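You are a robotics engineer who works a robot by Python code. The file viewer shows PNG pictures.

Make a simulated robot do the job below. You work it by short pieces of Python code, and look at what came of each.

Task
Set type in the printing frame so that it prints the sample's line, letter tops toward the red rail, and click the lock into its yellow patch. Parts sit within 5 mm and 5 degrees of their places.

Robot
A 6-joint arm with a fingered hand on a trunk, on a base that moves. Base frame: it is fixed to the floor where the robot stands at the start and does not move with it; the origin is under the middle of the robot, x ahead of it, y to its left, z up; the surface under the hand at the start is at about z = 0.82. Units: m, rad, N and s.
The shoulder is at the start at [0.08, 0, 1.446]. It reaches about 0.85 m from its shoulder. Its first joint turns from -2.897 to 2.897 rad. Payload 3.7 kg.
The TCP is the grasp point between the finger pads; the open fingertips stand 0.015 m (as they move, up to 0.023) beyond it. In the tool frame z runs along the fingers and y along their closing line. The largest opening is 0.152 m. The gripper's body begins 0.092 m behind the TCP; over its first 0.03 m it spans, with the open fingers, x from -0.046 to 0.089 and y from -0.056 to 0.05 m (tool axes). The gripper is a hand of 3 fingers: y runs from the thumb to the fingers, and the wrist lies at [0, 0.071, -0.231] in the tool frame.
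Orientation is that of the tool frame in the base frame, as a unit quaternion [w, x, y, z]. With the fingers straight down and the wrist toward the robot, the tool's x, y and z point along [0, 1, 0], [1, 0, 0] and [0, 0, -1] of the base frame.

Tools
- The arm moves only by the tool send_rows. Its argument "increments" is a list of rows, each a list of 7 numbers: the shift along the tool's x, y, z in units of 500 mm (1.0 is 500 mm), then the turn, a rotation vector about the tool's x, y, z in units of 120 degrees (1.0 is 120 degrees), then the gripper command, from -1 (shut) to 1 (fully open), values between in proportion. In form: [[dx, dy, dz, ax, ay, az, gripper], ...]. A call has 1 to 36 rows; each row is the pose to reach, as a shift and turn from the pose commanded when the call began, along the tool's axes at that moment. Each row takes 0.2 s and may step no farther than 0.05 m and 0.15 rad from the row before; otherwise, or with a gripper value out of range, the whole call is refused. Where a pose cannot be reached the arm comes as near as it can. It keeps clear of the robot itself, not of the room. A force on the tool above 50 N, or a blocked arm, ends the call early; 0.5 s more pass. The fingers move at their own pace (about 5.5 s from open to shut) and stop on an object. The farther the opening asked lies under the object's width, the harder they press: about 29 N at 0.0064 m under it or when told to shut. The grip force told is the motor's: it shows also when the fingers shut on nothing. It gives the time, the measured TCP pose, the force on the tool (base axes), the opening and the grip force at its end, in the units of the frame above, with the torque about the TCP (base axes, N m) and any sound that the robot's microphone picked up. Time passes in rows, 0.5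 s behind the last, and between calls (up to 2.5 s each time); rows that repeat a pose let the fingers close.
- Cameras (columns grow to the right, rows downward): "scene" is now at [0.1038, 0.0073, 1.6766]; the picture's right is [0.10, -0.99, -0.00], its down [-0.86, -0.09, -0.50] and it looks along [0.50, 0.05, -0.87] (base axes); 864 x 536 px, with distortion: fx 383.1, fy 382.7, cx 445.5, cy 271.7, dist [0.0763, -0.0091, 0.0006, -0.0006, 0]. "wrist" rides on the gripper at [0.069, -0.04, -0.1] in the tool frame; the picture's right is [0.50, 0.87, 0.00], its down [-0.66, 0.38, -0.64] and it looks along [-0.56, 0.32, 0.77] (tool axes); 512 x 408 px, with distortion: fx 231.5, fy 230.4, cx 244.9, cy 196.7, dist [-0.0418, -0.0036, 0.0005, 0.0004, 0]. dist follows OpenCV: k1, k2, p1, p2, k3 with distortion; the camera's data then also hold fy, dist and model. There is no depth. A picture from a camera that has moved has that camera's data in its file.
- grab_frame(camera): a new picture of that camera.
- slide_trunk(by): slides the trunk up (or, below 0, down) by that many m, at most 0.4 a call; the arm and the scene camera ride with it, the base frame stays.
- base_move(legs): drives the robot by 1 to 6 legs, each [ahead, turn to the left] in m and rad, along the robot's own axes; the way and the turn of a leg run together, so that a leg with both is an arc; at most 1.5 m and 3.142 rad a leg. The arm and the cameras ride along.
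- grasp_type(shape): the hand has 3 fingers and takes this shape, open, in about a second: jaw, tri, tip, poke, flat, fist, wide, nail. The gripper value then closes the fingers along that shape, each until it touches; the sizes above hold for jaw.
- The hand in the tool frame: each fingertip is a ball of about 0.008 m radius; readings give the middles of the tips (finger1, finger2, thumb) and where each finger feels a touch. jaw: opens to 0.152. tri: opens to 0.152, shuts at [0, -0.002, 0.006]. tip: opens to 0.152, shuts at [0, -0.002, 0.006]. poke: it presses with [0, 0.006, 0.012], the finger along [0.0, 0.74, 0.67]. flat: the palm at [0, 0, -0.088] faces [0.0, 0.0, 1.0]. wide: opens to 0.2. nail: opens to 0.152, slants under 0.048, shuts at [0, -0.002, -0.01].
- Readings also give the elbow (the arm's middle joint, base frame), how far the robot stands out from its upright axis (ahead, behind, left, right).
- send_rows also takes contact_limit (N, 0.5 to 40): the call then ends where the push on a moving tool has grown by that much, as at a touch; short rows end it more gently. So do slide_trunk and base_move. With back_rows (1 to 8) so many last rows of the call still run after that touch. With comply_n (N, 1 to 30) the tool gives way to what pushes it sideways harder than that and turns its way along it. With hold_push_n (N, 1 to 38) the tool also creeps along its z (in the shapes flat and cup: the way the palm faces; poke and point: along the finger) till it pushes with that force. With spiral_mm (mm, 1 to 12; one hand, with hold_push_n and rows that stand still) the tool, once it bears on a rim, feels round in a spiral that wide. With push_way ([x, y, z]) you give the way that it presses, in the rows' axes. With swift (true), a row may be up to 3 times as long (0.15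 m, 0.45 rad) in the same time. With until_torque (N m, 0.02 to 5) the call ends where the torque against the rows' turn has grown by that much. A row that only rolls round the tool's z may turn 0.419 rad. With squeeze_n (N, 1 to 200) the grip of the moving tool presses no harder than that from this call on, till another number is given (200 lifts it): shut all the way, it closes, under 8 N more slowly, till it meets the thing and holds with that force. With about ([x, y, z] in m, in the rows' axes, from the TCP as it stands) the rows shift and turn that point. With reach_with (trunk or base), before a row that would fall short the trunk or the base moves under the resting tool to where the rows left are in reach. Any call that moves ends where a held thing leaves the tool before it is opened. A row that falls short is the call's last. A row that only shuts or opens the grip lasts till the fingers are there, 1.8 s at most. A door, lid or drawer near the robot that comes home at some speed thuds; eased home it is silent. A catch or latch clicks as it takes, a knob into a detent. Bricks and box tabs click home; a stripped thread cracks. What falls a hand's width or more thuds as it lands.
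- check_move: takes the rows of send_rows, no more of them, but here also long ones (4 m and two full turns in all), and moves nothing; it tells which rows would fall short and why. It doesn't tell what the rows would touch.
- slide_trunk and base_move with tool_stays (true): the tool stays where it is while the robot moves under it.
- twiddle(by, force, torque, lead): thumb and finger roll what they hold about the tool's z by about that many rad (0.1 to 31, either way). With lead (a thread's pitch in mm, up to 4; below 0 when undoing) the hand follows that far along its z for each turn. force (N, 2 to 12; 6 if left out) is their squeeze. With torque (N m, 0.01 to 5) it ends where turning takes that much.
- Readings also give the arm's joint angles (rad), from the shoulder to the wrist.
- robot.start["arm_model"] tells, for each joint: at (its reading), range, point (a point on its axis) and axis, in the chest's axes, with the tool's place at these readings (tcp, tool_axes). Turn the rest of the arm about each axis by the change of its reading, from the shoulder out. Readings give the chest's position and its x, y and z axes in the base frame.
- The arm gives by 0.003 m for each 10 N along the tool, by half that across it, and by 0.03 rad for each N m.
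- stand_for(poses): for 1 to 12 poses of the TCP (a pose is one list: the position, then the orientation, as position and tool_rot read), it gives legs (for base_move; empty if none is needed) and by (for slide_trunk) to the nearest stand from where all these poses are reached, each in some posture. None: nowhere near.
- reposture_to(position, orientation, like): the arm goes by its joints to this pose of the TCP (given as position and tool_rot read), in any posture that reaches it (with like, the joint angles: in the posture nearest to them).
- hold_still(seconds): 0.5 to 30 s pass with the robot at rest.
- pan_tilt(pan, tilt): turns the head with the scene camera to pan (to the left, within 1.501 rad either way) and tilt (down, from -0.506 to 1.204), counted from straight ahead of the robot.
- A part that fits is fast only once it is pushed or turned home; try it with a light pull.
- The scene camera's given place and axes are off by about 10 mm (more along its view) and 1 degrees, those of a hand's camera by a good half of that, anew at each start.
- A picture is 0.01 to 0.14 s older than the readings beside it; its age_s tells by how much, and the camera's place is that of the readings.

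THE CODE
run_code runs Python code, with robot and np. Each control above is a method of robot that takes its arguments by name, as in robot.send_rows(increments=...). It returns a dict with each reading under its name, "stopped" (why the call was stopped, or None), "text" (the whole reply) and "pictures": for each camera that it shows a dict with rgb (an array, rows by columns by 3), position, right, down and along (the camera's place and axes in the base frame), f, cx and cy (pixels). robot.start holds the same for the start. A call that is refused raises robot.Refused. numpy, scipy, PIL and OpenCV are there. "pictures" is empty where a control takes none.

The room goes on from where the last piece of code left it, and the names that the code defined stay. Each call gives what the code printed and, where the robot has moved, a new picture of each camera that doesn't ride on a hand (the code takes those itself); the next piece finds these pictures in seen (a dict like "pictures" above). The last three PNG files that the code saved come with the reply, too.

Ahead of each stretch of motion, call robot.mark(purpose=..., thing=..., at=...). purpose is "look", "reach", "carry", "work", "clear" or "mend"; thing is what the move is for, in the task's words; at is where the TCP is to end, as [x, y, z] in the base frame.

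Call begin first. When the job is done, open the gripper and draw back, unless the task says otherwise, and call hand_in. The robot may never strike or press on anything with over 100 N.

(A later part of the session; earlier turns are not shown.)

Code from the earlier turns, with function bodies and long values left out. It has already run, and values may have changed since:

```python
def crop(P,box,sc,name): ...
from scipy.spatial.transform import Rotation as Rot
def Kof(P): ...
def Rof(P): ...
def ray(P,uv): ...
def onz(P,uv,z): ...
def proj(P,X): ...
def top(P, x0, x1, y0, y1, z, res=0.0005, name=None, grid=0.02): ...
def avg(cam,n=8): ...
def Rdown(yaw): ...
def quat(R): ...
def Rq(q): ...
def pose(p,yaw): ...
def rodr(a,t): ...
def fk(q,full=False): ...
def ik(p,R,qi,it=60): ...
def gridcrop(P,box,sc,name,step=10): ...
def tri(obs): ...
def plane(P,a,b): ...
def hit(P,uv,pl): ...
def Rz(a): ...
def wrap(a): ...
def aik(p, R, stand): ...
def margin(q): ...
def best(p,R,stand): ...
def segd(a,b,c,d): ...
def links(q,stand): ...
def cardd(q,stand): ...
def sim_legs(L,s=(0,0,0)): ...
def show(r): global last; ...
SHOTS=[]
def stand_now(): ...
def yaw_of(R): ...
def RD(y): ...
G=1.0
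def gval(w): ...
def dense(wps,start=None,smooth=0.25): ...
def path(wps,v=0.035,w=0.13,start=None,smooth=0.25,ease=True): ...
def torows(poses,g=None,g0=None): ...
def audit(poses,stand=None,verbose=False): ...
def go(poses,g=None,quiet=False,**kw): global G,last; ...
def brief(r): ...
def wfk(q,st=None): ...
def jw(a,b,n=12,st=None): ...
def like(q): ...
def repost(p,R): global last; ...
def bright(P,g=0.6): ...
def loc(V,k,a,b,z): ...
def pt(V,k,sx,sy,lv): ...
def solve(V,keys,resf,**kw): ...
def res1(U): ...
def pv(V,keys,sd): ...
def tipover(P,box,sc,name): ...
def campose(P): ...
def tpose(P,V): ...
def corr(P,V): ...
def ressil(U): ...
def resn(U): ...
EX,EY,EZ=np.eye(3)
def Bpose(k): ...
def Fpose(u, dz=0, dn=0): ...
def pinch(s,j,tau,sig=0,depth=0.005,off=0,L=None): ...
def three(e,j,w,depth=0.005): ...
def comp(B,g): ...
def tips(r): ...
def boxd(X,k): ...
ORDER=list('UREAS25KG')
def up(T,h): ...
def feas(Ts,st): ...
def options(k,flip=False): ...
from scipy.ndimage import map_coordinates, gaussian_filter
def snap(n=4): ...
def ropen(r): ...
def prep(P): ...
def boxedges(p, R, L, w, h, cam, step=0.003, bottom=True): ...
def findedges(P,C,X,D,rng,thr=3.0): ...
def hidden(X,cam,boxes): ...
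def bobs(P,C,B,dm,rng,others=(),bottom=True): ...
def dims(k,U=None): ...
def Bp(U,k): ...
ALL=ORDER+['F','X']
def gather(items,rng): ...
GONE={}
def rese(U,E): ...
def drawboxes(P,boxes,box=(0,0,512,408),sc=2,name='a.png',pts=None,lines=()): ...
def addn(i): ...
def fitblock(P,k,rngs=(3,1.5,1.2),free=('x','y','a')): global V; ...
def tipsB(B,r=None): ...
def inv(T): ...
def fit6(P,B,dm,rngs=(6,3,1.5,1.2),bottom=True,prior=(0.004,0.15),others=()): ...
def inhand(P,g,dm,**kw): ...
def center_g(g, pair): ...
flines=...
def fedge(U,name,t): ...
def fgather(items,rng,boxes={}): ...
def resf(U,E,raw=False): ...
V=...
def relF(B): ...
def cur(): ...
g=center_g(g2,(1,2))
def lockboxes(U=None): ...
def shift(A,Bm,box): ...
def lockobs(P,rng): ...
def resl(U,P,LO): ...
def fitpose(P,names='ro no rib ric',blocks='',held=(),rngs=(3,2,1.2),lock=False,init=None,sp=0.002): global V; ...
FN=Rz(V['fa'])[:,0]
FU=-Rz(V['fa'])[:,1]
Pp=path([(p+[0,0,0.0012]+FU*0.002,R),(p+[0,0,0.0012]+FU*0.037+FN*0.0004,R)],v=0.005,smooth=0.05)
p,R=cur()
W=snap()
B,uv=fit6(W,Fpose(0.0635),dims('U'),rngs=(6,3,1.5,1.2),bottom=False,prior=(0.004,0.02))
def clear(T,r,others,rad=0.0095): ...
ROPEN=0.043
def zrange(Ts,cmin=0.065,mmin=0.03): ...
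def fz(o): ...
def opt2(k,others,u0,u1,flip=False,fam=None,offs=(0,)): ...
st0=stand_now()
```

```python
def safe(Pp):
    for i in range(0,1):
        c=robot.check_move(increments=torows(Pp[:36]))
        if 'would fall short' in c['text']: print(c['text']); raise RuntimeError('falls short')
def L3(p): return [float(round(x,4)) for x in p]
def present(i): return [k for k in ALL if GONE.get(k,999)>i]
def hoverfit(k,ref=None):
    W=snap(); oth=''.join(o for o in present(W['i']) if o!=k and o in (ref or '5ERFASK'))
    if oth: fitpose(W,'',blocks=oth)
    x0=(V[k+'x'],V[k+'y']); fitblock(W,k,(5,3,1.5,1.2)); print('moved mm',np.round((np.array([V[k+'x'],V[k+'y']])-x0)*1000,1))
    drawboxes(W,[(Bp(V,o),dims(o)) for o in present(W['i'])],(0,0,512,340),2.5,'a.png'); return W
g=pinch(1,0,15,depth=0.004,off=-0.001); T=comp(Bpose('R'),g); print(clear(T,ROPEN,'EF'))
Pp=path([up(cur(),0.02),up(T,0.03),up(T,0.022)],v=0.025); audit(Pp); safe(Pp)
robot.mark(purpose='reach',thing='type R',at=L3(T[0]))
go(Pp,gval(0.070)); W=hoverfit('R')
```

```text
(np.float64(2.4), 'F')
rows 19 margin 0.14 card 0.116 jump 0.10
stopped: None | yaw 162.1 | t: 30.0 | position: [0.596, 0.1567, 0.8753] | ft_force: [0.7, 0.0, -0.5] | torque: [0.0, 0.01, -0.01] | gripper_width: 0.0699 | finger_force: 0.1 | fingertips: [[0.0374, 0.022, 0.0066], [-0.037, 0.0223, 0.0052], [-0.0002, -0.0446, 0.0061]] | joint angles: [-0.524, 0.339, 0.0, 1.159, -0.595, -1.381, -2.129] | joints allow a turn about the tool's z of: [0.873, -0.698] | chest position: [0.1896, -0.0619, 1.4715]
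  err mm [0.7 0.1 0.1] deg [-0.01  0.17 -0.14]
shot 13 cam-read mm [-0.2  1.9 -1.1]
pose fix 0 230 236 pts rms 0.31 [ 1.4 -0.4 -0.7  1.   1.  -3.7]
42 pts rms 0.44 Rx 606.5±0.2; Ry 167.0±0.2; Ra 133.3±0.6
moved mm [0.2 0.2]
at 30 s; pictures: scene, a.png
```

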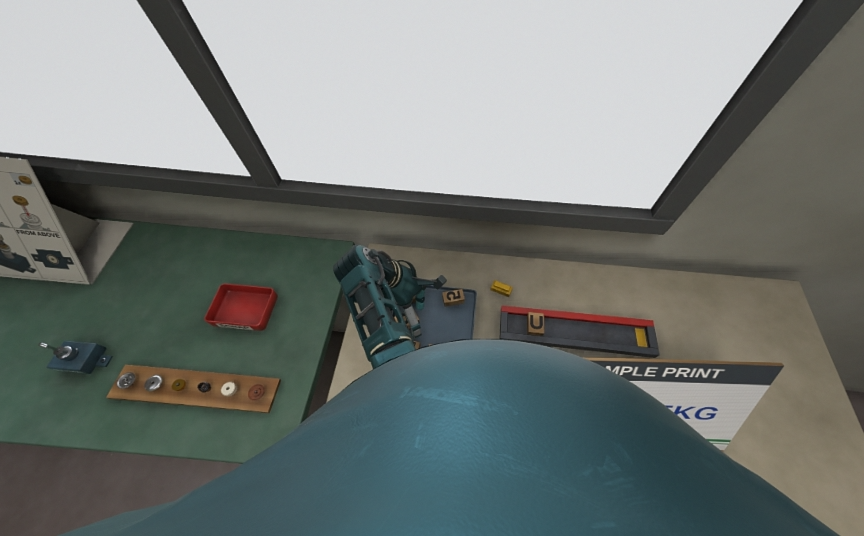

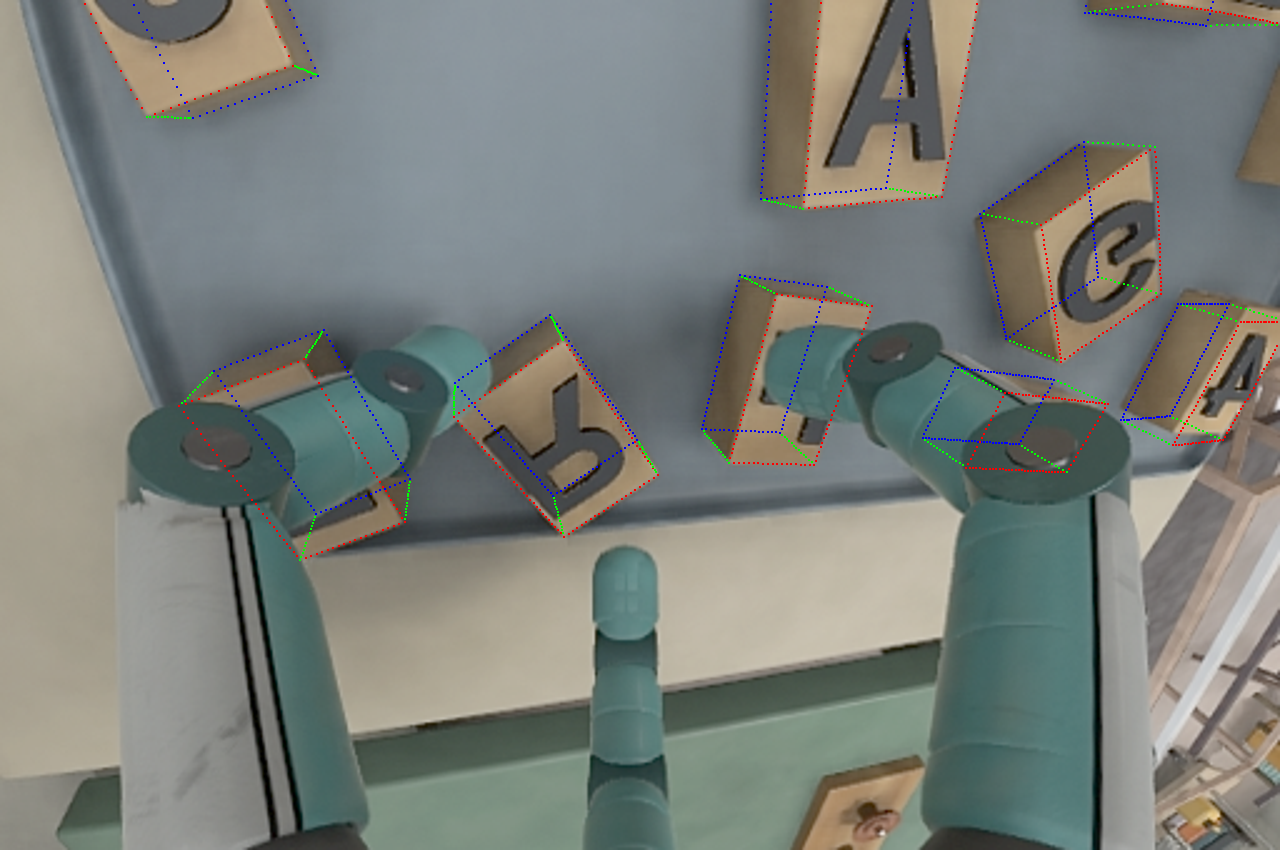

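```python
fitblock(W,'G',(3,1.5,1.2),('x','y','a','w'))
def descend_pinch(k,g,flip=False,B=None,dm=None,wid=0.051,sq=8):
    if B is None:
        B=Bpose(k); dm=dims(k)
        if flip: B=(B[0],B[1]@Rz(np.pi))
    T=comp(B,g); Pp=path([up(T,0.015),T],v=0.006,smooth=0.1)
    r=go(Pp,contact_limit=4); t=tipsB(B); print(t)
    if r['stopped']: raise RuntimeError('touch')
    rr=robot.send_rows(increments=[[0,0,0,0,0,0,gval(wid)]]*2,squeeze_n=sq)
    global last,G
    last=rr; G=gval(wid); brief(rr); W=snap()
    oth=''.join(o for o in present(W['i']) if o!=k and o in '5ERFASKG')
    if oth: fitpose(W,'',blocks=oth)
    g1,B1,uv=inhand(W,comp(inv(B),cur()),dm); print(np.round((g1[0]+W['tips']@g1[1].T)*1000,1))
    drawboxes(W,[(B1,dm)],(110,100,400,290),4,'a.png'); GONE[k]=W['i']; return g1
g=descend_pinch('R',g)
```

```text
91 pts rms 0.29 Gx 455.2±0.1; Gy 92.0±0.1; Ga 137.0±0.4; Gw 38.2±0.3
stopped: None | yaw 162.6 | t: 31.4 | position: [0.5945, 0.157, 0.8524] | ft_force: [0.2, -0.6, 0.9] | torque: [0.02, 0.01, 0.04] | gripper_width: 0.0699 | finger_force: 0.0 | fingertips: [[0.0374, 0.022, 0.0066], [-0.0384, 0.0212, 0.006], [-0.0002, -0.0446, 0.0061]] | touch: [-, [-0.0428, 0.0194, 0.0132], -] | joint angles: [-0.529, 0.354, 0.0, 1.054, -0.609, -1.304, -2.08] | joints allow a turn about the tool's z of: [0.698, -0.698] | chest position: [0.1894, -0.0617, 1.4715]
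  err mm [-1.   0.3 -0.8] deg [-0.06  0.14  0.16]
[[  1.1  59.2  10.7]
 [ 38.5  -4.6  -6. ]
 [-37.5  -4.6  -6.1]]
stopped: None | yaw 162.6 | t: 32.8 | position: [0.5943, 0.157, 0.852] | ft_force: [0.7, 0.1, 0.6] | mean force: [0.26, -0.23, -0.12] | torque: [0.01, 0.01, 0.0] | gripper_width: 0.0518 | finger_force: 6.3 | fingertips: [[0.0199, 0.0116, 0.0029], [-0.0312, 0.0174, 0.0053], [-0.0005, -0.035, 0.006]] | touch: [-, [-0.0283, 0.0129, 0.0054], [-0.0029, -0.0294, 0.006]] | joint angles: [-0.529, 0.354, 0.0, 1.052, -0.609, -1.302, -2.079] | joints allow a turn about the tool's z of: [0.698, -0.698] | chest position: [0.1895, -0.0617, 1.4714]
shot 14 cam-read mm [-0.9  1.6  0.9]
pose fix 0 282 288 pts rms 0.33 [ 1.1 -0.4  1.   0.1 -0.2 -2.5]
fit6 53 pts rms 0.44 d mm [0.9 2.4 0.7] deg [-1.6 -0.1 -1.8] sd [0.4 0.2 0.7] [0.8 0.7 0.5]
[[ -2.   35.5   9.9]
 [ 29.9  -2.4  -4.3]
 [-30.9  -3.8  -4.9]]
at 33 s; pictures: scene, a.png
```

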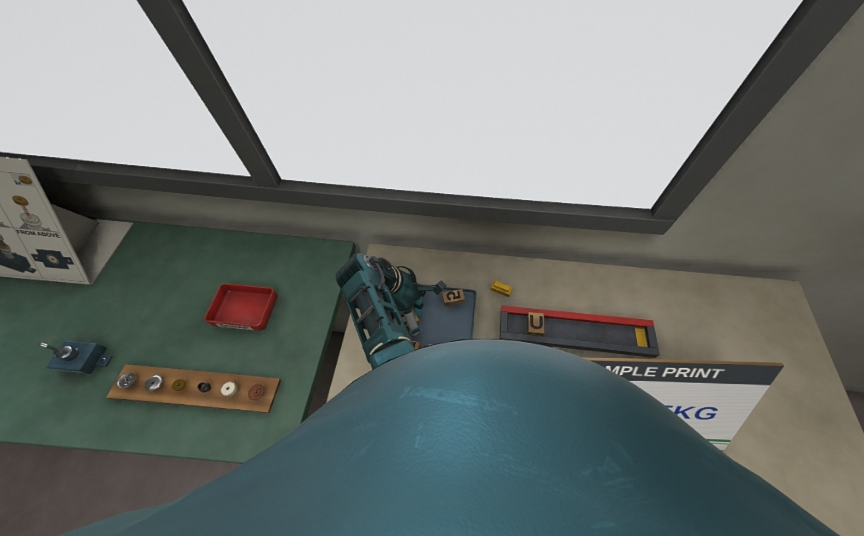

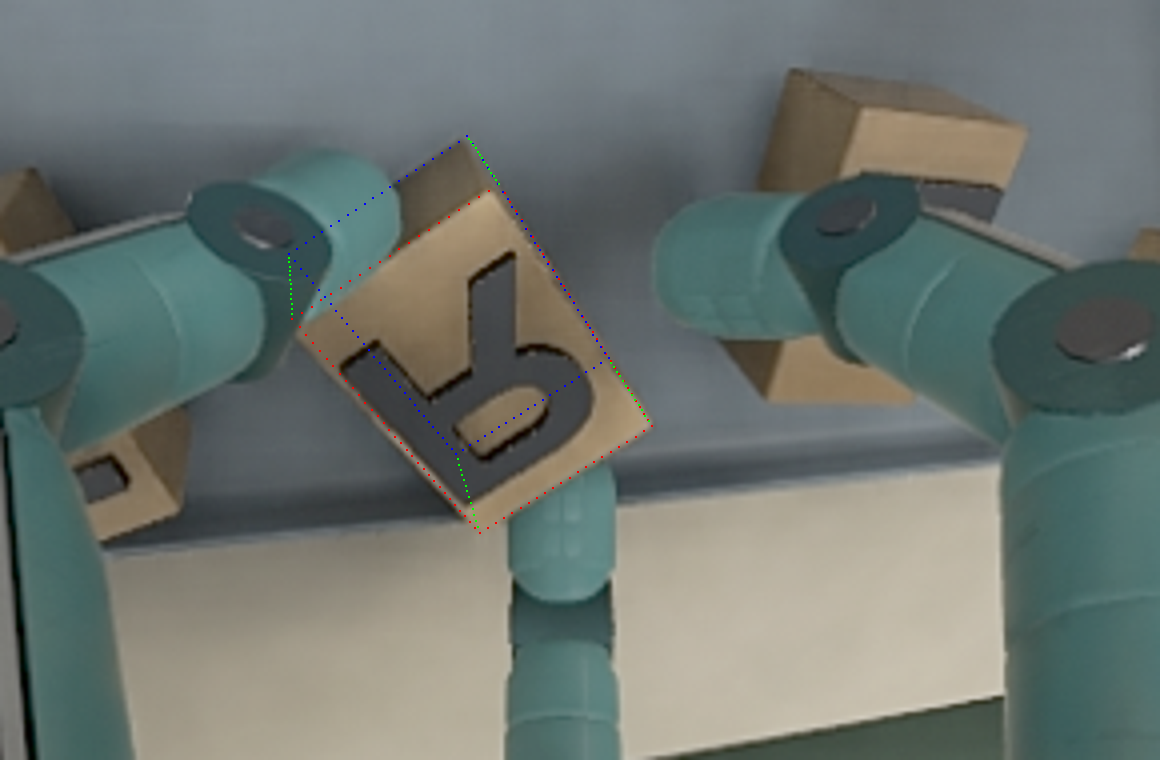

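```python
INF={'U':0.0647}
def chainboxes(): return [(Fpose(u,0.001),dims(k)) for k,u in INF.items()]
def lowest(Pp,g,dm):
    cs=np.array([[a*dm[0]/2,b*dm[1]/2,-dm[2]] for a in (1,-1) for b in (1,-1)]); return np.array([(lambda B:(B[0]+cs@B[1].T)[:,2].min())(comp(t,inv(g))) for t in Pp])
def framefit(k,g,pair,names='ro no nob rib ric lo',lock=True,bottom=True,init=[-0.001,0.001,0,0,0,0],dm=None):
    W=snap(); dm=dm or dims(k)
    fitpose(W,names,lock=lock,held=[(comp(cur(),inv(g)),dm)]+chainboxes(),init=init)
    g,B,uv=inhand(W,g,dm,rngs=(4,2,1.5,1.2),bottom=bottom); print(np.round((g[0]+W['tips']@g[1].T)*1000,1)); relF(B)
    drawboxes(W,[(B,dm)]+chainboxes(),(60,40,460,320),3,'a.png',lines=flines()); return g,W
g=center_g(g,(1,2)); H=comp(Fpose(0.0236,0.02),g)
Pp=path([up(cur(),0.034),up(H,0.008),H],v=0.025); audit(Pp); safe(Pp); print(lowest(Pp,g,dims('R')))
robot.mark(purpose='carry',thing='type R',at=L3(comp(Fpose(0.057,0.006),g)[0]))
go(Pp); g,W=framefit('R',g,(1,2))
```

```text
rows 19 margin 0.11 card 0.120 jump 0.10
[0.8373 0.8577 0.8576 0.8576 0.8576 0.8575 0.8575 0.8575 0.8575 0.8575 0.8575 0.8575 0.8576 0.8576 0.8576 0.8576 0.8577 0.8577 0.8497]
stopped: None | yaw 40.5 | t: 37.0 | position: [0.6651, -0.0756, 0.8799] | ft_force: [-0.4, 0.1, -0.5] | torque: [0.01, -0.01, 0.02] | gripper_width: 0.0518 | finger_force: 6.5 | fingertips: [[0.0209, 0.0117, 0.0024], [-0.0312, 0.0174, 0.0053], [0.0001, -0.0363, 0.0064]] | touch: [-, [-0.0286, 0.0125, 0.0054], [-0.0035, -0.0312, 0.0059]] | joint angles: [0.293, 0.59, 0.0, 0.744, -0.265, -1.868, -0.923] | joints allow a turn about the tool's z of: [0.349, -2.094] | chest position: [0.1897, -0.0617, 1.4714]
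  err mm [-0.  0.  1.] deg [-0.18 -0.32  0.1 ]
shot 15 cam-read mm [ 1.8  1.2 -0.5]
pose fix 60 0 161 pts rms 0.29 [-0.6  0.8  0.2  0.9 -1.1 -1.8]
fit6 43 pts rms 0.30 d mm [-0.3  0.2  2.2] deg [-1.   1.4  1.2] sd [0.3 0.1 0.6] [1.4 0.8 0.5]
[[ -1.   35.9   9.1]
 [ 30.8  -3.1  -5.8]
 [-31.4  -3.2  -8.3]]
in frame: n -0.7 u 22.5 dz 23.4 rot [-1.2  1.1  1.2]
at 37 s; pictures: scene, a.png
```

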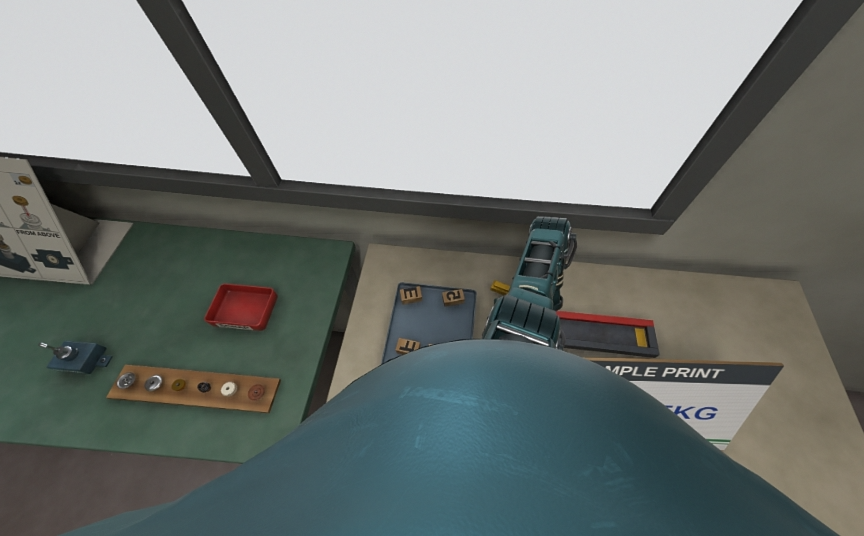

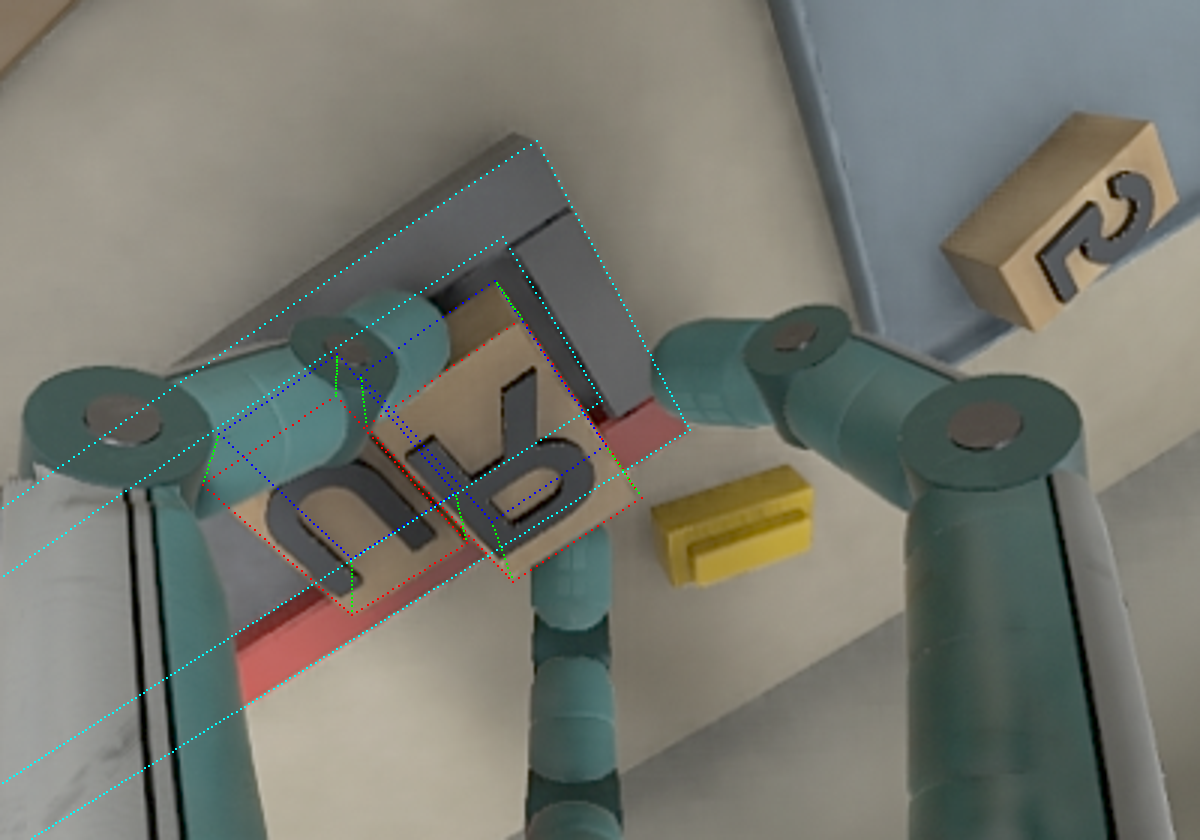

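```python
def place_poses(g,pair,us,dn=-0.0002,zt=0.8545,yawgain=1.0,level=0.0):
    # keep the hand's tilt, square the piece to the frame, tips' middles at height zt
    T=cur(); B=comp(T,inv(g)); F=Fpose(0); e=Rot.from_matrix(F[1].T@B[1]).as_rotvec()
    Rn=F[1]@Rot.from_rotvec(-e*[level,level,yawgain]).as_matrix()@F[1].T@T[1]
    t=np.array(last['fingertips'])[list(pair)].mean(0); cb=inv(g); cb=cb[0]+cb[1]@[0,0,-0.018]; out=[]
    for u,dz in us:
        p=Fpose(u,0,dn)[0]-Rn@cb; p[2]=zt+dz-(Rn@t)[2]; out.append((p,Rn))
    return out
def release(k,wid=0.070):
    global last,G
    robot.mark(purpose='clear',thing=NAME(k),at=L3(cur()[0]+[0,0,0.02]))
    last=robot.send_rows(increments=[[0,0,0,0,0,0,gval(wid)]]); G=gval(wid); brief(last)
def NAME(k): return {'S':'space','l':'lock'}.get(k,'type '+k)
def seated(k,u,names='ro no nob rib ric lo',lock=True):
    INF[k]=u; ks=sorted(INF,key=lambda o:-ORDER.index(o))
    for a,b in zip(ks,ks[1:]): INF[b]=max(INF[b],INF[a]+(V[a+'w']+V[b+'w'])/2)
    W=snap(); fitpose(W,names,lock=lock,held=chainboxes(),init=[-0.001,0.001,0,0,0,0])
    B,uv=fit6(W,Fpose(u,0.001),dims(k),rngs=(5,3,1.5,1.2),bottom=False,prior=(0.004,0.03)); INF[k]=-relF(B)[1]
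    drawboxes(W,chainboxes(),(20,40,460,320),3,'a.png'); print({o:round(v*1000,1) for o,v in INF.items()})
g=center_g(g,(1,2))
wp=place_poses(g,(1,2),[(0.0236,0.008),(0.025,0.0003),(0.059,0)],yawgain=0.7)
Pp=path(wp,v=0.005,smooth=0.1); audit(Pp); safe(Pp)
r=go(Pp,contact_limit=6)
g,W=framefit('R',g,(1,2),bottom=False)
```

```text
rows 11 margin 0.15 card 0.118 jump 0.05
stopped: None | yaw 39.8 | t: 39.7 | position: [0.6714, -0.1108, 0.8654] | ft_force: [-2.7, 0.9, -0.3] | torque: [0.03, 0.03, -0.02] | gripper_width: 0.0531 | finger_force: 7.4 | fingertips: [[0.0227, 0.0128, 0.0045], [-0.0302, 0.0174, 0.0061], [-0.0004, -0.0372, 0.0058]] | touch: [-, [-0.0266, 0.0123, 0.0059], [-0.0029, -0.0322, 0.0062]] | joint angles: [0.367, 0.778, 0.0, 0.293, -0.284, -1.602, -0.908] | joints allow a turn about the tool's z of: [0.0, -1.92] | chest position: [0.1891, -0.0617, 1.4714]
  err mm [-0.5 -0.7  0.1] deg [-0.07  0.17  0.2 ]
shot 16 cam-read mm [ 1.6  0.7 -1. ]
pose fix 67 0 129 pts rms 0.29 [-0.8  0.6 -0.6  1.9 -1.7 -1.2]
fit6 39 pts rms 0.42 d mm [ 1.3 -0.9 -3.7] deg [ 6.3 -2.   2. ] sd [0.8 0.2 1.2] [1.8 1.2 0.5]
[[ -0.3  40.5   7. ]
 [ 29.1  -2.5  -3.5]
 [-33.1  -2.6  -2.9]]
in frame: n 0.2 u 59.4 dz 4.4 rot [ 5.2 -0.9  2.4]
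at 40 s; pictures: scene, a.png
```

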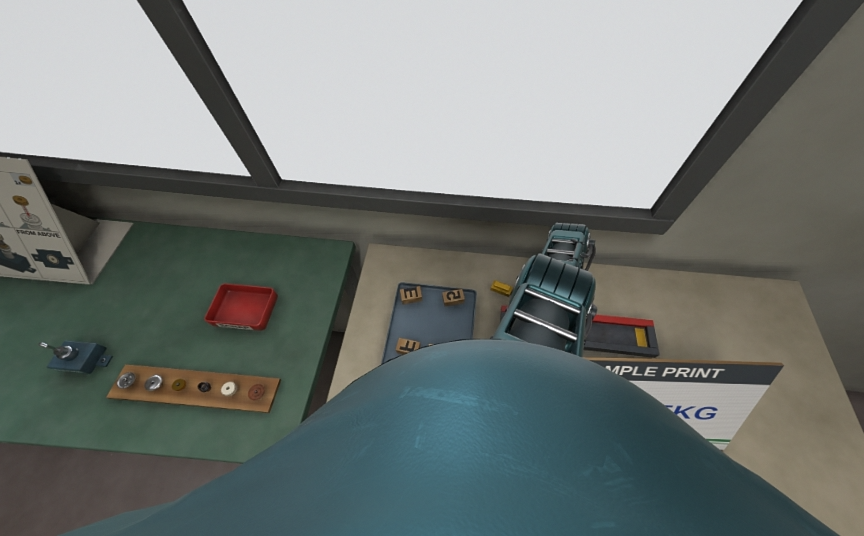

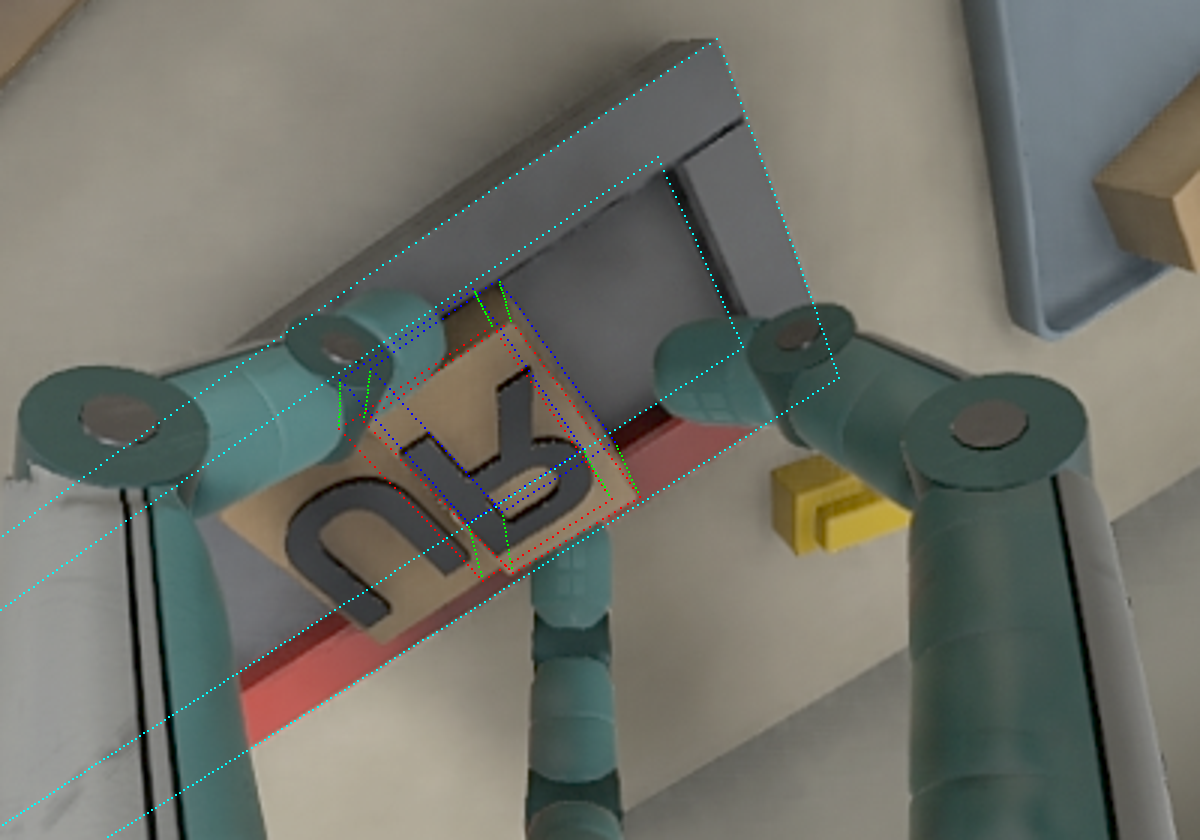

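```python
release('R'); seated('R',0.059)
```

```text
stopped: None | yaw 39.9 | t: 41.2 | position: [0.6732, -0.1106, 0.8666] | ft_force: [-0.3, 0.0, 3.2] | mean force: [-0.59, 0.31, 1.21] | torque: [-0.11, 0.11, 0.03] | gripper_width: 0.0737 | finger_force: 6.3 | fingertips: [[0.0368, 0.0214, 0.0053], [-0.0371, 0.0205, 0.0058], [0.0004, -0.0469, 0.0049]] | touch: [-, -, [-0.0047, -0.0511, 0.0149]] | joint angles: [0.365, 0.778, 0.0, 0.298, -0.286, -1.604, -0.908] | joints allow a turn about the tool's z of: [0.0, -1.92] | chest position: [0.1892, -0.0618, 1.4715]
shot 17 cam-read mm [ 1.3 -0.  -1.4]
pose fix 70 0 160 pts rms 0.26 [-0.9  0.3 -1.2  0.8 -1.7 -2. ]
fit6 35 pts rms 0.31 d mm [-0.4 -2.7  1.1] deg [0.1 0.1 0.6] sd [0.9 0.6 1.7] [1.3 1.3 0.7]
in frame: n -0.4 u 61.7 dz 2.1 rot [0.1 0.1 0.6]
{'U': 93.2, 'R': np.float64(61.7)}
at 41 s; pictures: scene, a.png
```

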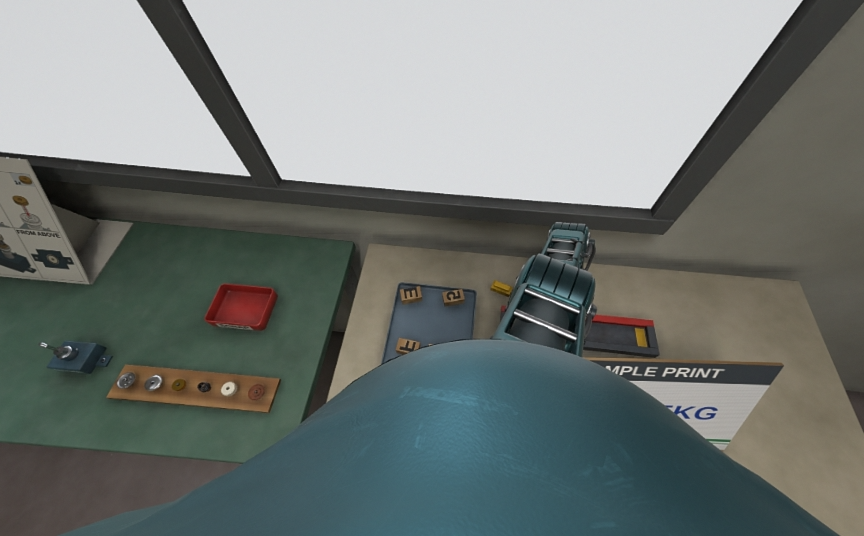

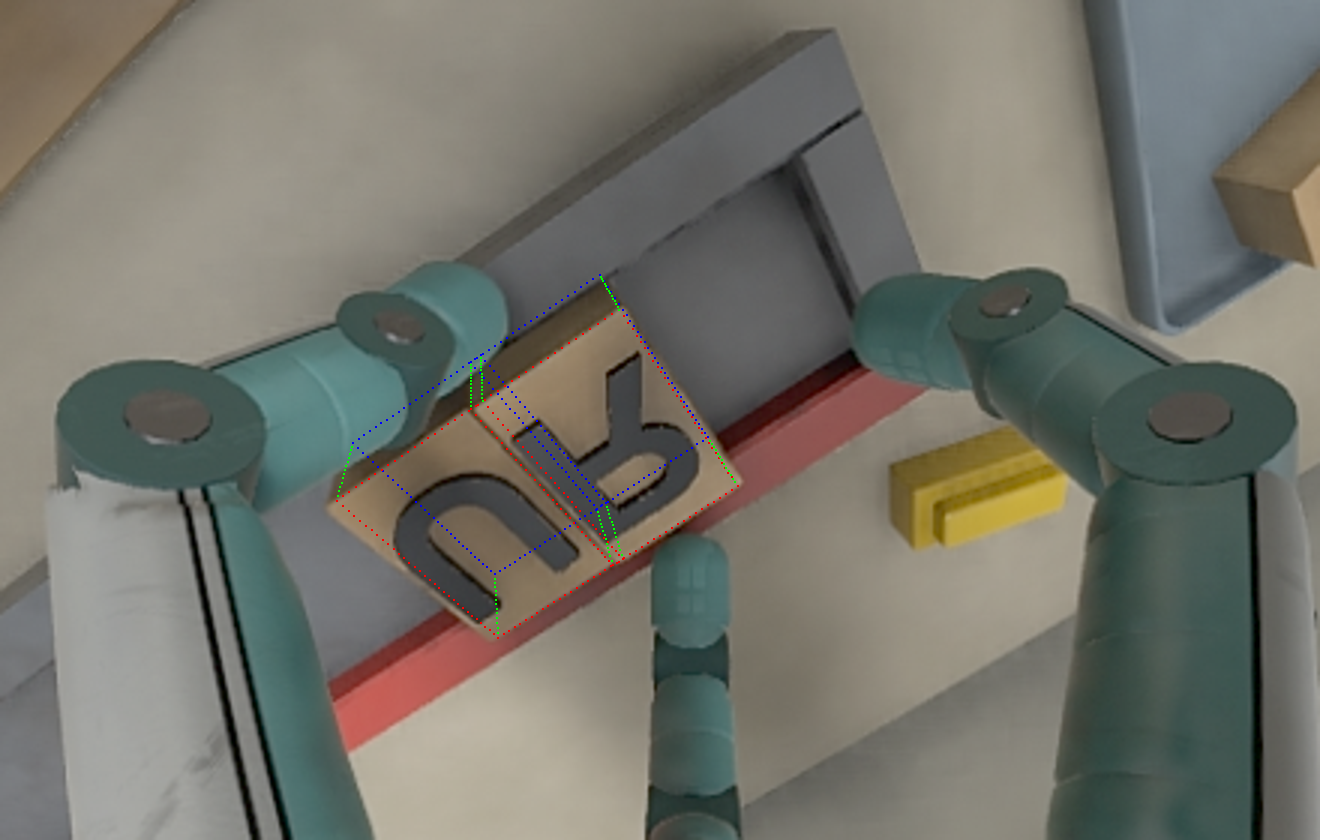

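```python
INF['U']=INF['R']+0.0343
def okq(T,st,mm=0.04,q3=0.42):
    q,m=best(*T,st); return q is not None and m>mm and q[2]>q3 and cardd(q,st)>0.066
def transit(A,Bb,turn,st=None,n=16,verbose=False,lift=0.05):
    # level way from A to Bb, turning about the vertical by about `turn` degrees, leaning only as far as the wrist needs
    st=st or stand_now(); d=(yaw_of(Bb[1])-yaw_of(A[1])-turn+180)%360-180+turn
    rest=Rot.from_matrix(Rz(np.radians(-d))@Bb[1]@A[1].T).as_rotvec(); sh=np.array([st[0]+0.08*np.cos(st[2]),st[1]+0.08*np.sin(st[2]),0])
    def mk(t,a):
        p=A[0]+t*(Bb[0]-A[0]); R=Rz(np.radians(d*t))@Rot.from_rotvec(rest*t).as_matrix()@A[1]
        h=p-sh; h[2]=0; h/=np.linalg.norm(h); return p+[0,0,lift*abs(np.sin(np.radians(a)))],rodr(np.cross(h,EZ),np.radians(a))@R
    ts=np.arange(n+1)/n; As=np.arange(-16,41,1.); ok=np.array([[okq(mk(t,a),st) for a in As] for t in ts])
    if verbose:
        for t,o in zip(ts,ok): print('%.2f'%t,''.join('#' if x else ('|' if a==0 else '.') for x,a in zip(o,As)))
    cost=np.where(As==0,0,1e9); bp=[]
    for i in range(1,n+1):
        M=cost[None,:]+3*(As[:,None]-As[None,:])**2; bp.append(M.argmin(1)); cost=M.min(1)+0.1*As**2+np.where(ok[i],0,1e5)
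    j=int(np.where(As==0)[0][0]); tot=cost[j]; seq=[]
    for b in bp[::-1]: seq.append(As[j]); j=b[j]
    seq=seq[::-1]; print('turn %.0f lean'%d,[int(a) for a in seq],'OK' if tot<1e5 else 'BAD')
    return [A]+[mk(t,a) for t,a in zip(ts[1:],seq)]
for tau in (6,8,10,12,14,16):
    g=pinch(1,0,tau,depth=0.003); T=comp(Bpose('E'),g)
    a=zrange([T,up(T,0.03)]); b=zrange([comp(Fpose(0.0225,0.02),g)],mmin=0.015); c=zrange([comp(Fpose(0.117,0.006),g)])
    print(tau,[fz(x) if x else None for x in (a,b,c)])
```

```text
6 ['1.37-1.43 m0.25 c193 j+0.9', '1.46-1.47 m0.08 c121 j-0.8', '1.41-1.46 m0.32 c125 j-0.9']
8 ['1.37-1.44 m0.28 c194 j+0.9', '1.46-1.47 m0.09 c120 j-0.8', '1.41-1.45 m0.26 c114 j-0.9']
10 ['1.37-1.45 m0.32 c196 j+0.9', '1.46-1.47 m0.09 c118 j-0.8', '1.41-1.45 m0.28 c119 j-0.9']
12 ['1.37-1.46 m0.36 c199 j+0.9', '1.46-1.47 m0.10 c118 j-0.8', '1.41-1.45 m0.31 c125 j-1.0']
14 ['1.37-1.47 m0.40 c200 j+0.8', '1.46-1.47 m0.11 c117 j-0.9', '1.41-1.44 m0.25 c115 j-1.0']
16 ['1.36-1.47 m0.40 c194 j+0.8', '1.46-1.47 m0.11 c117 j-0.9', '1.40-1.44 m0.28 c123 j-1.0']
at 41 s; pictures: none, as the robot has not moved
```

```python
g=pinch(1,0,14,depth=0.002); T=comp(Bpose('E'),g); print(clear(T,ROPEN,'5F'),best(*T,stand_now()))
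wp=transit(up(cur(),0.02),up(T,0.024),-74,verbose=False)
Pp=path(wp,v=0.025); m=audit(Pp); safe(Pp); print([round(best(*t,stand_now())[0][2],2) for t in Pp])
robot.mark(purpose='reach',thing='type E',at=L3(T[0]))
go(Pp,gval(0.069)); W=hoverfit('E')
```

```text
(np.float64(28.8), '5') (array([-0.1823,  0.63  ,  0.5625,  0.5771, -1.4376,  0.717 ]), np.float64(0.5276116578131265))
turn -73 lean [0, 0, 0, -1, -2, -3, -2, -1, 0, 0, 0, 0, 0, 0, 0, 0] OK
rows 14 margin 0.04 card 0.123 jump 0.16
[np.float64(0.58), np.float64(0.69), np.float64(0.73), np.float64(0.74), np.float64(0.72), np.float64(0.72), np.float64(0.79), np.float64(0.85), np.float64(0.87), np.float64(0.87), np.float64(0.86), np.float64(0.84), np.float64(0.81), np.float64(0.79)]
stopped: None | yaw 326.6 | t: 44.4 | position: [0.6875, 0.1859, 0.8798] | ft_force: [-0.1, -1.2, 0.2] | torque: [0.0, 0.0, 0.02] | gripper_width: 0.0674 | finger_force: 0.2 | fingertips: [[0.0368, 0.0214, 0.0053], [-0.0365, 0.0205, 0.0056], [0.0, -0.0417, 0.0065]] | joint angles: [-0.183, 0.567, 0.0, 0.791, 0.572, -1.58, 0.808] | joints allow a turn about the tool's z of: [1.92, -4.014] | chest position: [0.1896, -0.0616, 1.4714]
  err mm [1.  0.2 0.9] deg [0.14 0.19 0.  ]
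shot 18 cam-read mm [-0.2  1.9  0.3]
pose fix 0 60 66 pts rms 0.37 [ 1.3  2.3  0.  -3.3  3.5 -3.9]
64 pts rms 0.31 Ex 672.4±0.1; Ey 178.3±0.2; Ea -62.6±0.5
moved mm [0.3 0. ]
at 44 s; pictures: scene, a.png
```

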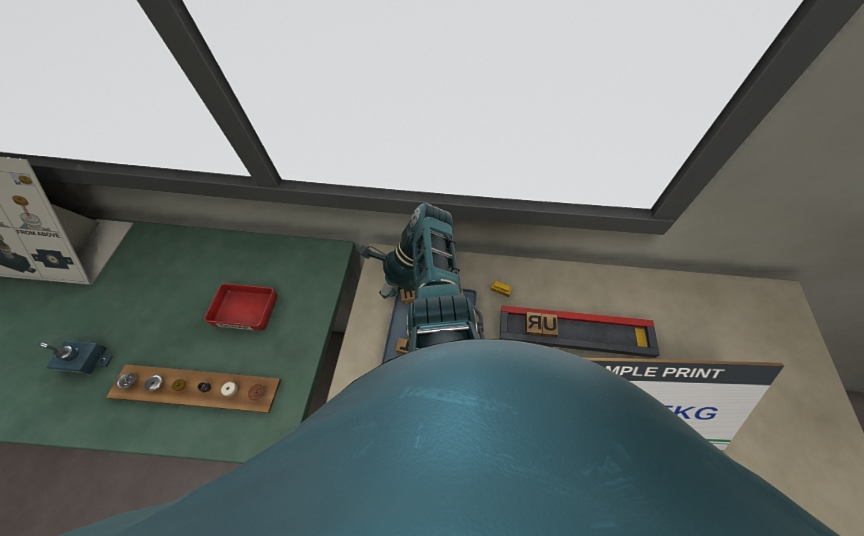

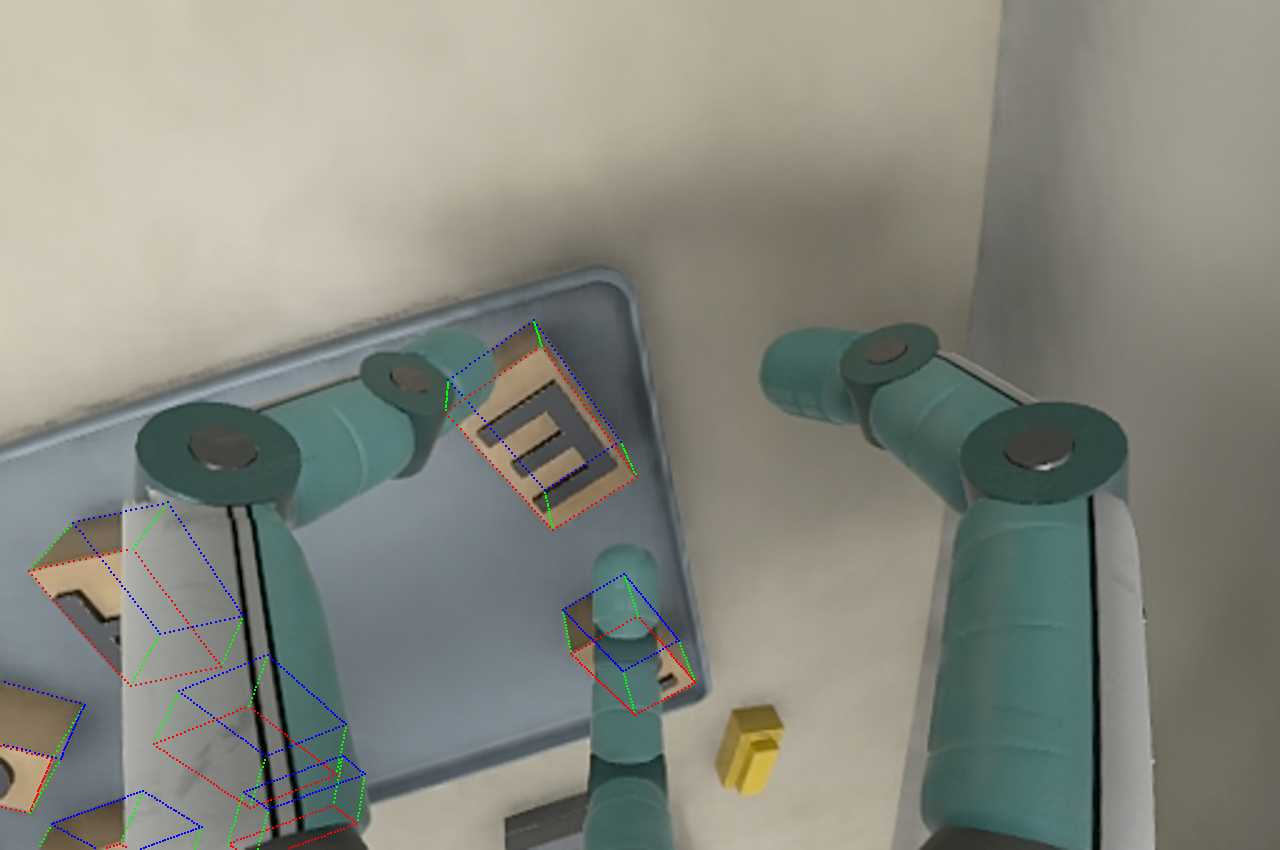

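```python
g=descend_pinch('E',pinch(1,0,14,depth=0.0027,off=0.001))
```

```text
stopped: None | yaw 326.7 | t: 46.0 | position: [0.6852, 0.1836, 0.8535] | ft_force: [-0.8, -0.7, 2.2] | torque: [0.0, 0.07, 0.05] | gripper_width: 0.0674 | finger_force: 0.1 | fingertips: [[0.0368, 0.0214, 0.0053], [-0.0365, 0.0205, 0.0056], [0.0, -0.0417, 0.0065]] | touch: [-, -, [0.0006, -0.0461, 0.0154]] | joint angles: [-0.178, 0.613, 0.0, 0.595, 0.578, -1.45, 0.716] | joints allow a turn about the tool's z of: [1.92, -0.349] | chest position: [0.1895, -0.0618, 1.4715]
  err mm [-2.5 -2.6 -0.7] deg [ 0.24 -0.28  0.11]
[[  1.2  56.4  12.2]
 [ 37.2  -5.4  -4. ]
 [-35.   -4.9  -4.6]]
stopped: None | yaw 326.7 | t: 47.5 | position: [0.6853, 0.1834, 0.8532] | ft_force: [0.2, 0.5, -0.4] | mean force: [0.14, -0.05, 0.12] | torque: [-0.04, -0.04, 0.02] | gripper_width: 0.0509 | finger_force: 3.6 | fingertips: [[0.0203, 0.0122, 0.0027], [-0.0309, 0.018, 0.006], [-0.0002, -0.035, 0.0064]] | touch: [-, [-0.027, 0.0123, 0.0061], [-0.0035, -0.0304, 0.0058]] | joint angles: [-0.178, 0.613, 0.0, 0.595, 0.578, -1.449, 0.716] | joints allow a turn about the tool's z of: [1.92, -0.349] | chest position: [0.1896, -0.0617, 1.4714]
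shot 19 cam-read mm [ 0.8 -0.8  0.8]
pose fix 0 79 85 pts rms 0.32 [ 1.9  2.3  0.8 -2.2  2.5 -1.3]
fit6 41 pts rms 0.39 d mm [ 4.2 -1.5 -7.9] deg [ 0.5  4.6 -2.4] sd [0.5 0.2 0.9] [1.8 0.8 0.6]
[[ -6.8  41.7  17.6]
 [ 26.4   3.5   7.2]
 [-34.5   1.1   1.9]]
at 47 s; pictures: scene, a.png
```

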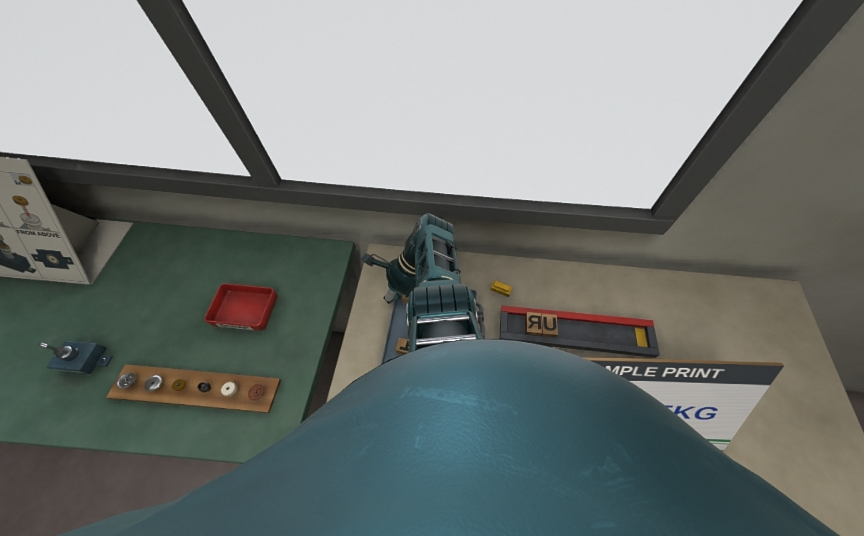

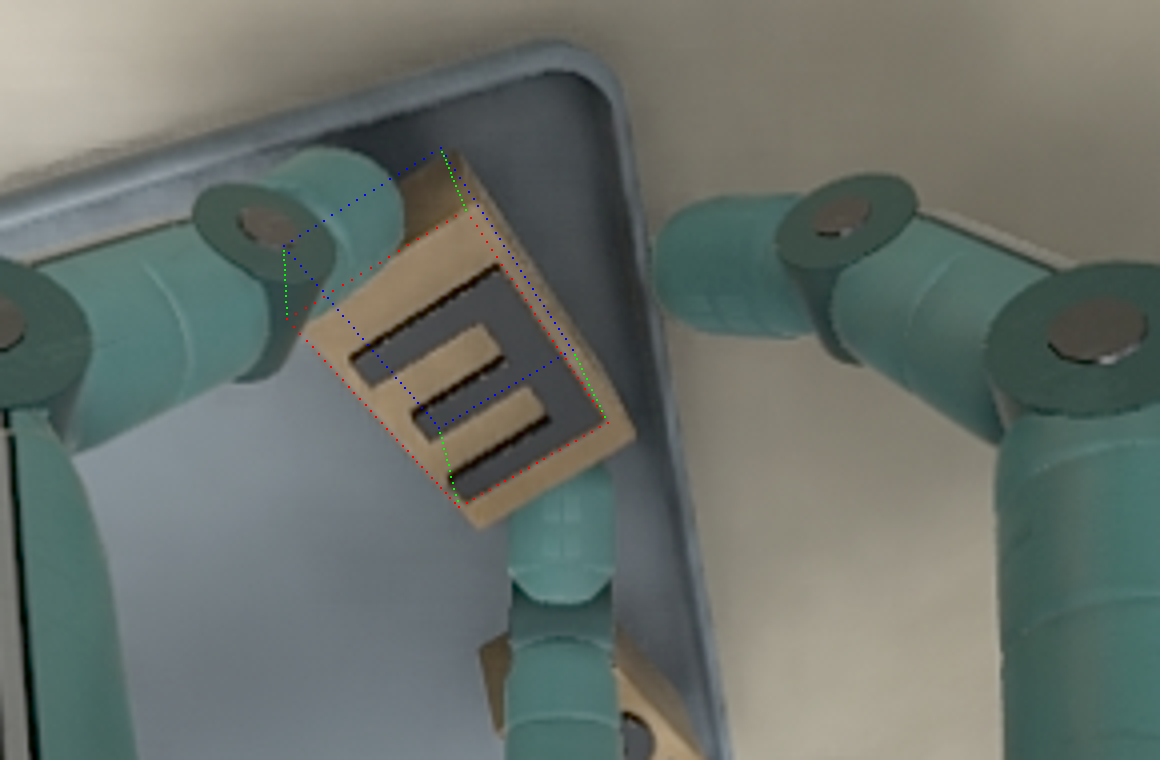

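```python
def findedges(P,C,X,D,rng,thr=3.0,inner=None):
    prep(P); uv=proj(C,X); t=proj(C,X+D*0.001)-uv; ln=np.linalg.norm(t,axis=1); t/=ln[:,None]+1e-9; n=np.c_[-t[:,1],t[:,0]]
    s=np.arange(-rng-1,rng+1.01,0.25); Z=uv[:,None]+s[None,:,None]*n[:,None]
    H,Wd=P['occ'].shape
    ok=(Z[...,0].min(1)>1)&(Z[...,0].max(1)<Wd-2)&(Z[...,1].min(1)>1)&(Z[...,1].max(1)<H-2)&(ln>0.25)
    Zi=np.clip(np.round(Z).astype(int),0,[Wd-1,H-1]); ok&=~P['occ'][Zi[...,1],Zi[...,0]].any(1)
    smp=lambda Z:np.stack([map_coordinates(P['sm'][...,c],[Z[...,1],Z[...,0]],order=1,mode='nearest') for c in range(3)],-1)
    pr=np.mean([smp(Z+a*t[:,None]) for a in (-1,0,1)],0)
    g=np.linalg.norm(pr[:,4:]-pr[:,:-4],axis=2); ss=s[2:-2]; gm=g.copy()
    gm[:,1:-1]*=(g[:,1:-1]>=g[:,:-2])&(g[:,1:-1]>=g[:,2:]); gm[:,0]=0; gm[:,-1]=0
    if inner is not None:
        sg=np.sign(((proj(C,inner)-uv)*n).sum(1)); c=smp(Z[:,2:-2]+1.5*(sg[:,None]*n)[:,None]); gm*=c[...,0]>1.25*c[...,2]
    k=gm.argmax(1); ok&=gm.max(1)>thr
    k=np.clip(k,1,len(ss)-2); i=np.arange(len(k)); den=g[i,k-1]-2*g[i,k]+g[i,k+1]; off=ss[k]+0.125*(g[i,k-1]-g[i,k+1])/np.where(np.abs(den)<1e-9,-1,den)
    return ok,uv+off[:,None]*n,n
def bobs(P,C,B,dm,rng,others=(),bottom=True):
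    u,d=boxedges(*B,*dm,C['position'],bottom=bottom); sc=np.array([dm[0]/2,dm[1]/2,dm[2]]); X=B[0]+(u*sc)@B[1].T
    ok,uv,n=findedges(P,C,X,B[1].T[d],rng,inner=B[0]+(u*sc*[0,0,1])@B[1].T); ok&=~hidden(X,C['position'],others)
    u2=u.copy(); u2[:,2]=-1-u[:,2]; sep=np.abs(((proj(C,B[0]+(u2*sc)@B[1].T)-proj(C,X))*n).sum(1))
    c=B[1].T@(C['position']-B[0]); facing=np.where(d==0,u[:,1]*c[1]>sc[1],u[:,0]*c[0]>sc[0])
    ok&=~((d<2)&facing&(sep<max(2.5,rng+1))&(sep>0.7)&((u[:,2]==0)|(sep<2)))
    return u[ok],uv[ok],n[ok]
B0=Bpose('E'); g,B,uv=inhand(SHOTS[-1],comp(inv((B0[0]+B0[1]@[0,0.002,0],B0[1])),cur()),dims('E'),rngs=(4,2,1.5,1.2)); print(np.round((g[0]+SHOTS[-1]['tips']@g[1].T)*1000,1))
drawboxes(SHOTS[-1],[(B,dims('E'))],(110,100,400,290),4,'b.png',pts=uv)
g=center_g(g,(1,2)); H=comp(Fpose(0.0225,0.027),g); print(best(*H,stand_now()))
wp=[up(cur(),0.028)]+transit(up(cur(),0.034),H,74,verbose=True)[1:]
Pp=path(wp,v=0.025); audit(Pp); print(lowest(Pp,g,dims('E')))
for z in (1.45,1.445,1.44): print(z,[best(*comp(Fpose(u,0.006),g),(*stand_now()[:3],z)) for u in (0.0225,0.11,0.117)])
```

```text
fit6 53 pts rms 0.26 d mm [ 1.5 -0.2  1.6] deg [ 0.1  0.2 -1.3] sd [0.4 0.2 0.6] [0.6 0.8 0.4]
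[[ -1.7  38.3   8.9]
 [ 29.8  -0.3  -4.3]
 [-31.4  -1.5  -4.8]]
(array([ 0.2701,  0.5603,  0.824 , -0.2886, -1.9182, -0.8928]), np.float64(0.08890649535780182))
0.00 .......##################################################
0.06 ......###################################################
0.12 ......###################################################
0.19 ......###################################################
0.25 .......##################################################
0.31 .......##################################################
0.38 .......##################################################
0.44 .......##################################################
0.50 ........###.....|..........##############################
0.56 ........##......|.............###########################
0.62 ........##......|...............#########################
0.69 .........#......|................########################
0.75 .........##.....|................########################
0.81 .........###....|...............#########################
0.88 ..........#####.|.............########################...
0.94 ..........##########......##########################.....
1.00 ..........#########################################......
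turn 73 lean [0, 0, -1, -2, -3, -4, -5, -6, -7, -7, -7, -6, -5, -3, -1, 0] OK
rows 13 margin 0.04 card 0.118 jump 0.17
[0.8382 0.8566 0.8588 0.8596 0.8603 0.8608 0.8612 0.8613 0.8608 0.8598 0.8585 0.8571 0.8567]
1.45 [(array([ 0.2701,  0.5597,  0.8268, -0.2888, -1.9203, -0.8934]), np.float64(0.08684949675529019)), (array([ 0.4439,  0.7597,  0.4307, -0.3603, -1.6815, -0.992 ]), np.float64(0.32566531345654615)), (array([ 0.4569,  0.8119,  0.317 , -0.3646, -1.6197, -0.9812]), np.float64(0.2820951340350391))]
1.445 [(array([ 0.2701,  0.552 ,  0.8606, -0.2917, -1.9454, -0.9015]), np.float64(0.061747087666582434)), (array([ 0.4439,  0.7307,  0.5132, -0.3629, -1.7314, -1.011 ]), np.float64(0.2757087865365655)), (array([ 0.4569,  0.7615,  0.4485, -0.3671, -1.6955, -1.0104]), np.float64(0.3116427211868251))]
1.44 [(array([ 0.2701,  0.5453,  0.8925, -0.2946, -1.9695, -0.9093]), np.float64(0.03765102742209181)), (array([ 0.4439,  0.7103,  0.5758, -0.3656, -1.7709, -1.0264]), np.float64(0.23618754431254518)), (array([ 0.4569,  0.7351,  0.5251, -0.3698, -1.7423, -1.0286]), np.float64(0.26486954791925466))]
at 47 s; pictures: b.png
```

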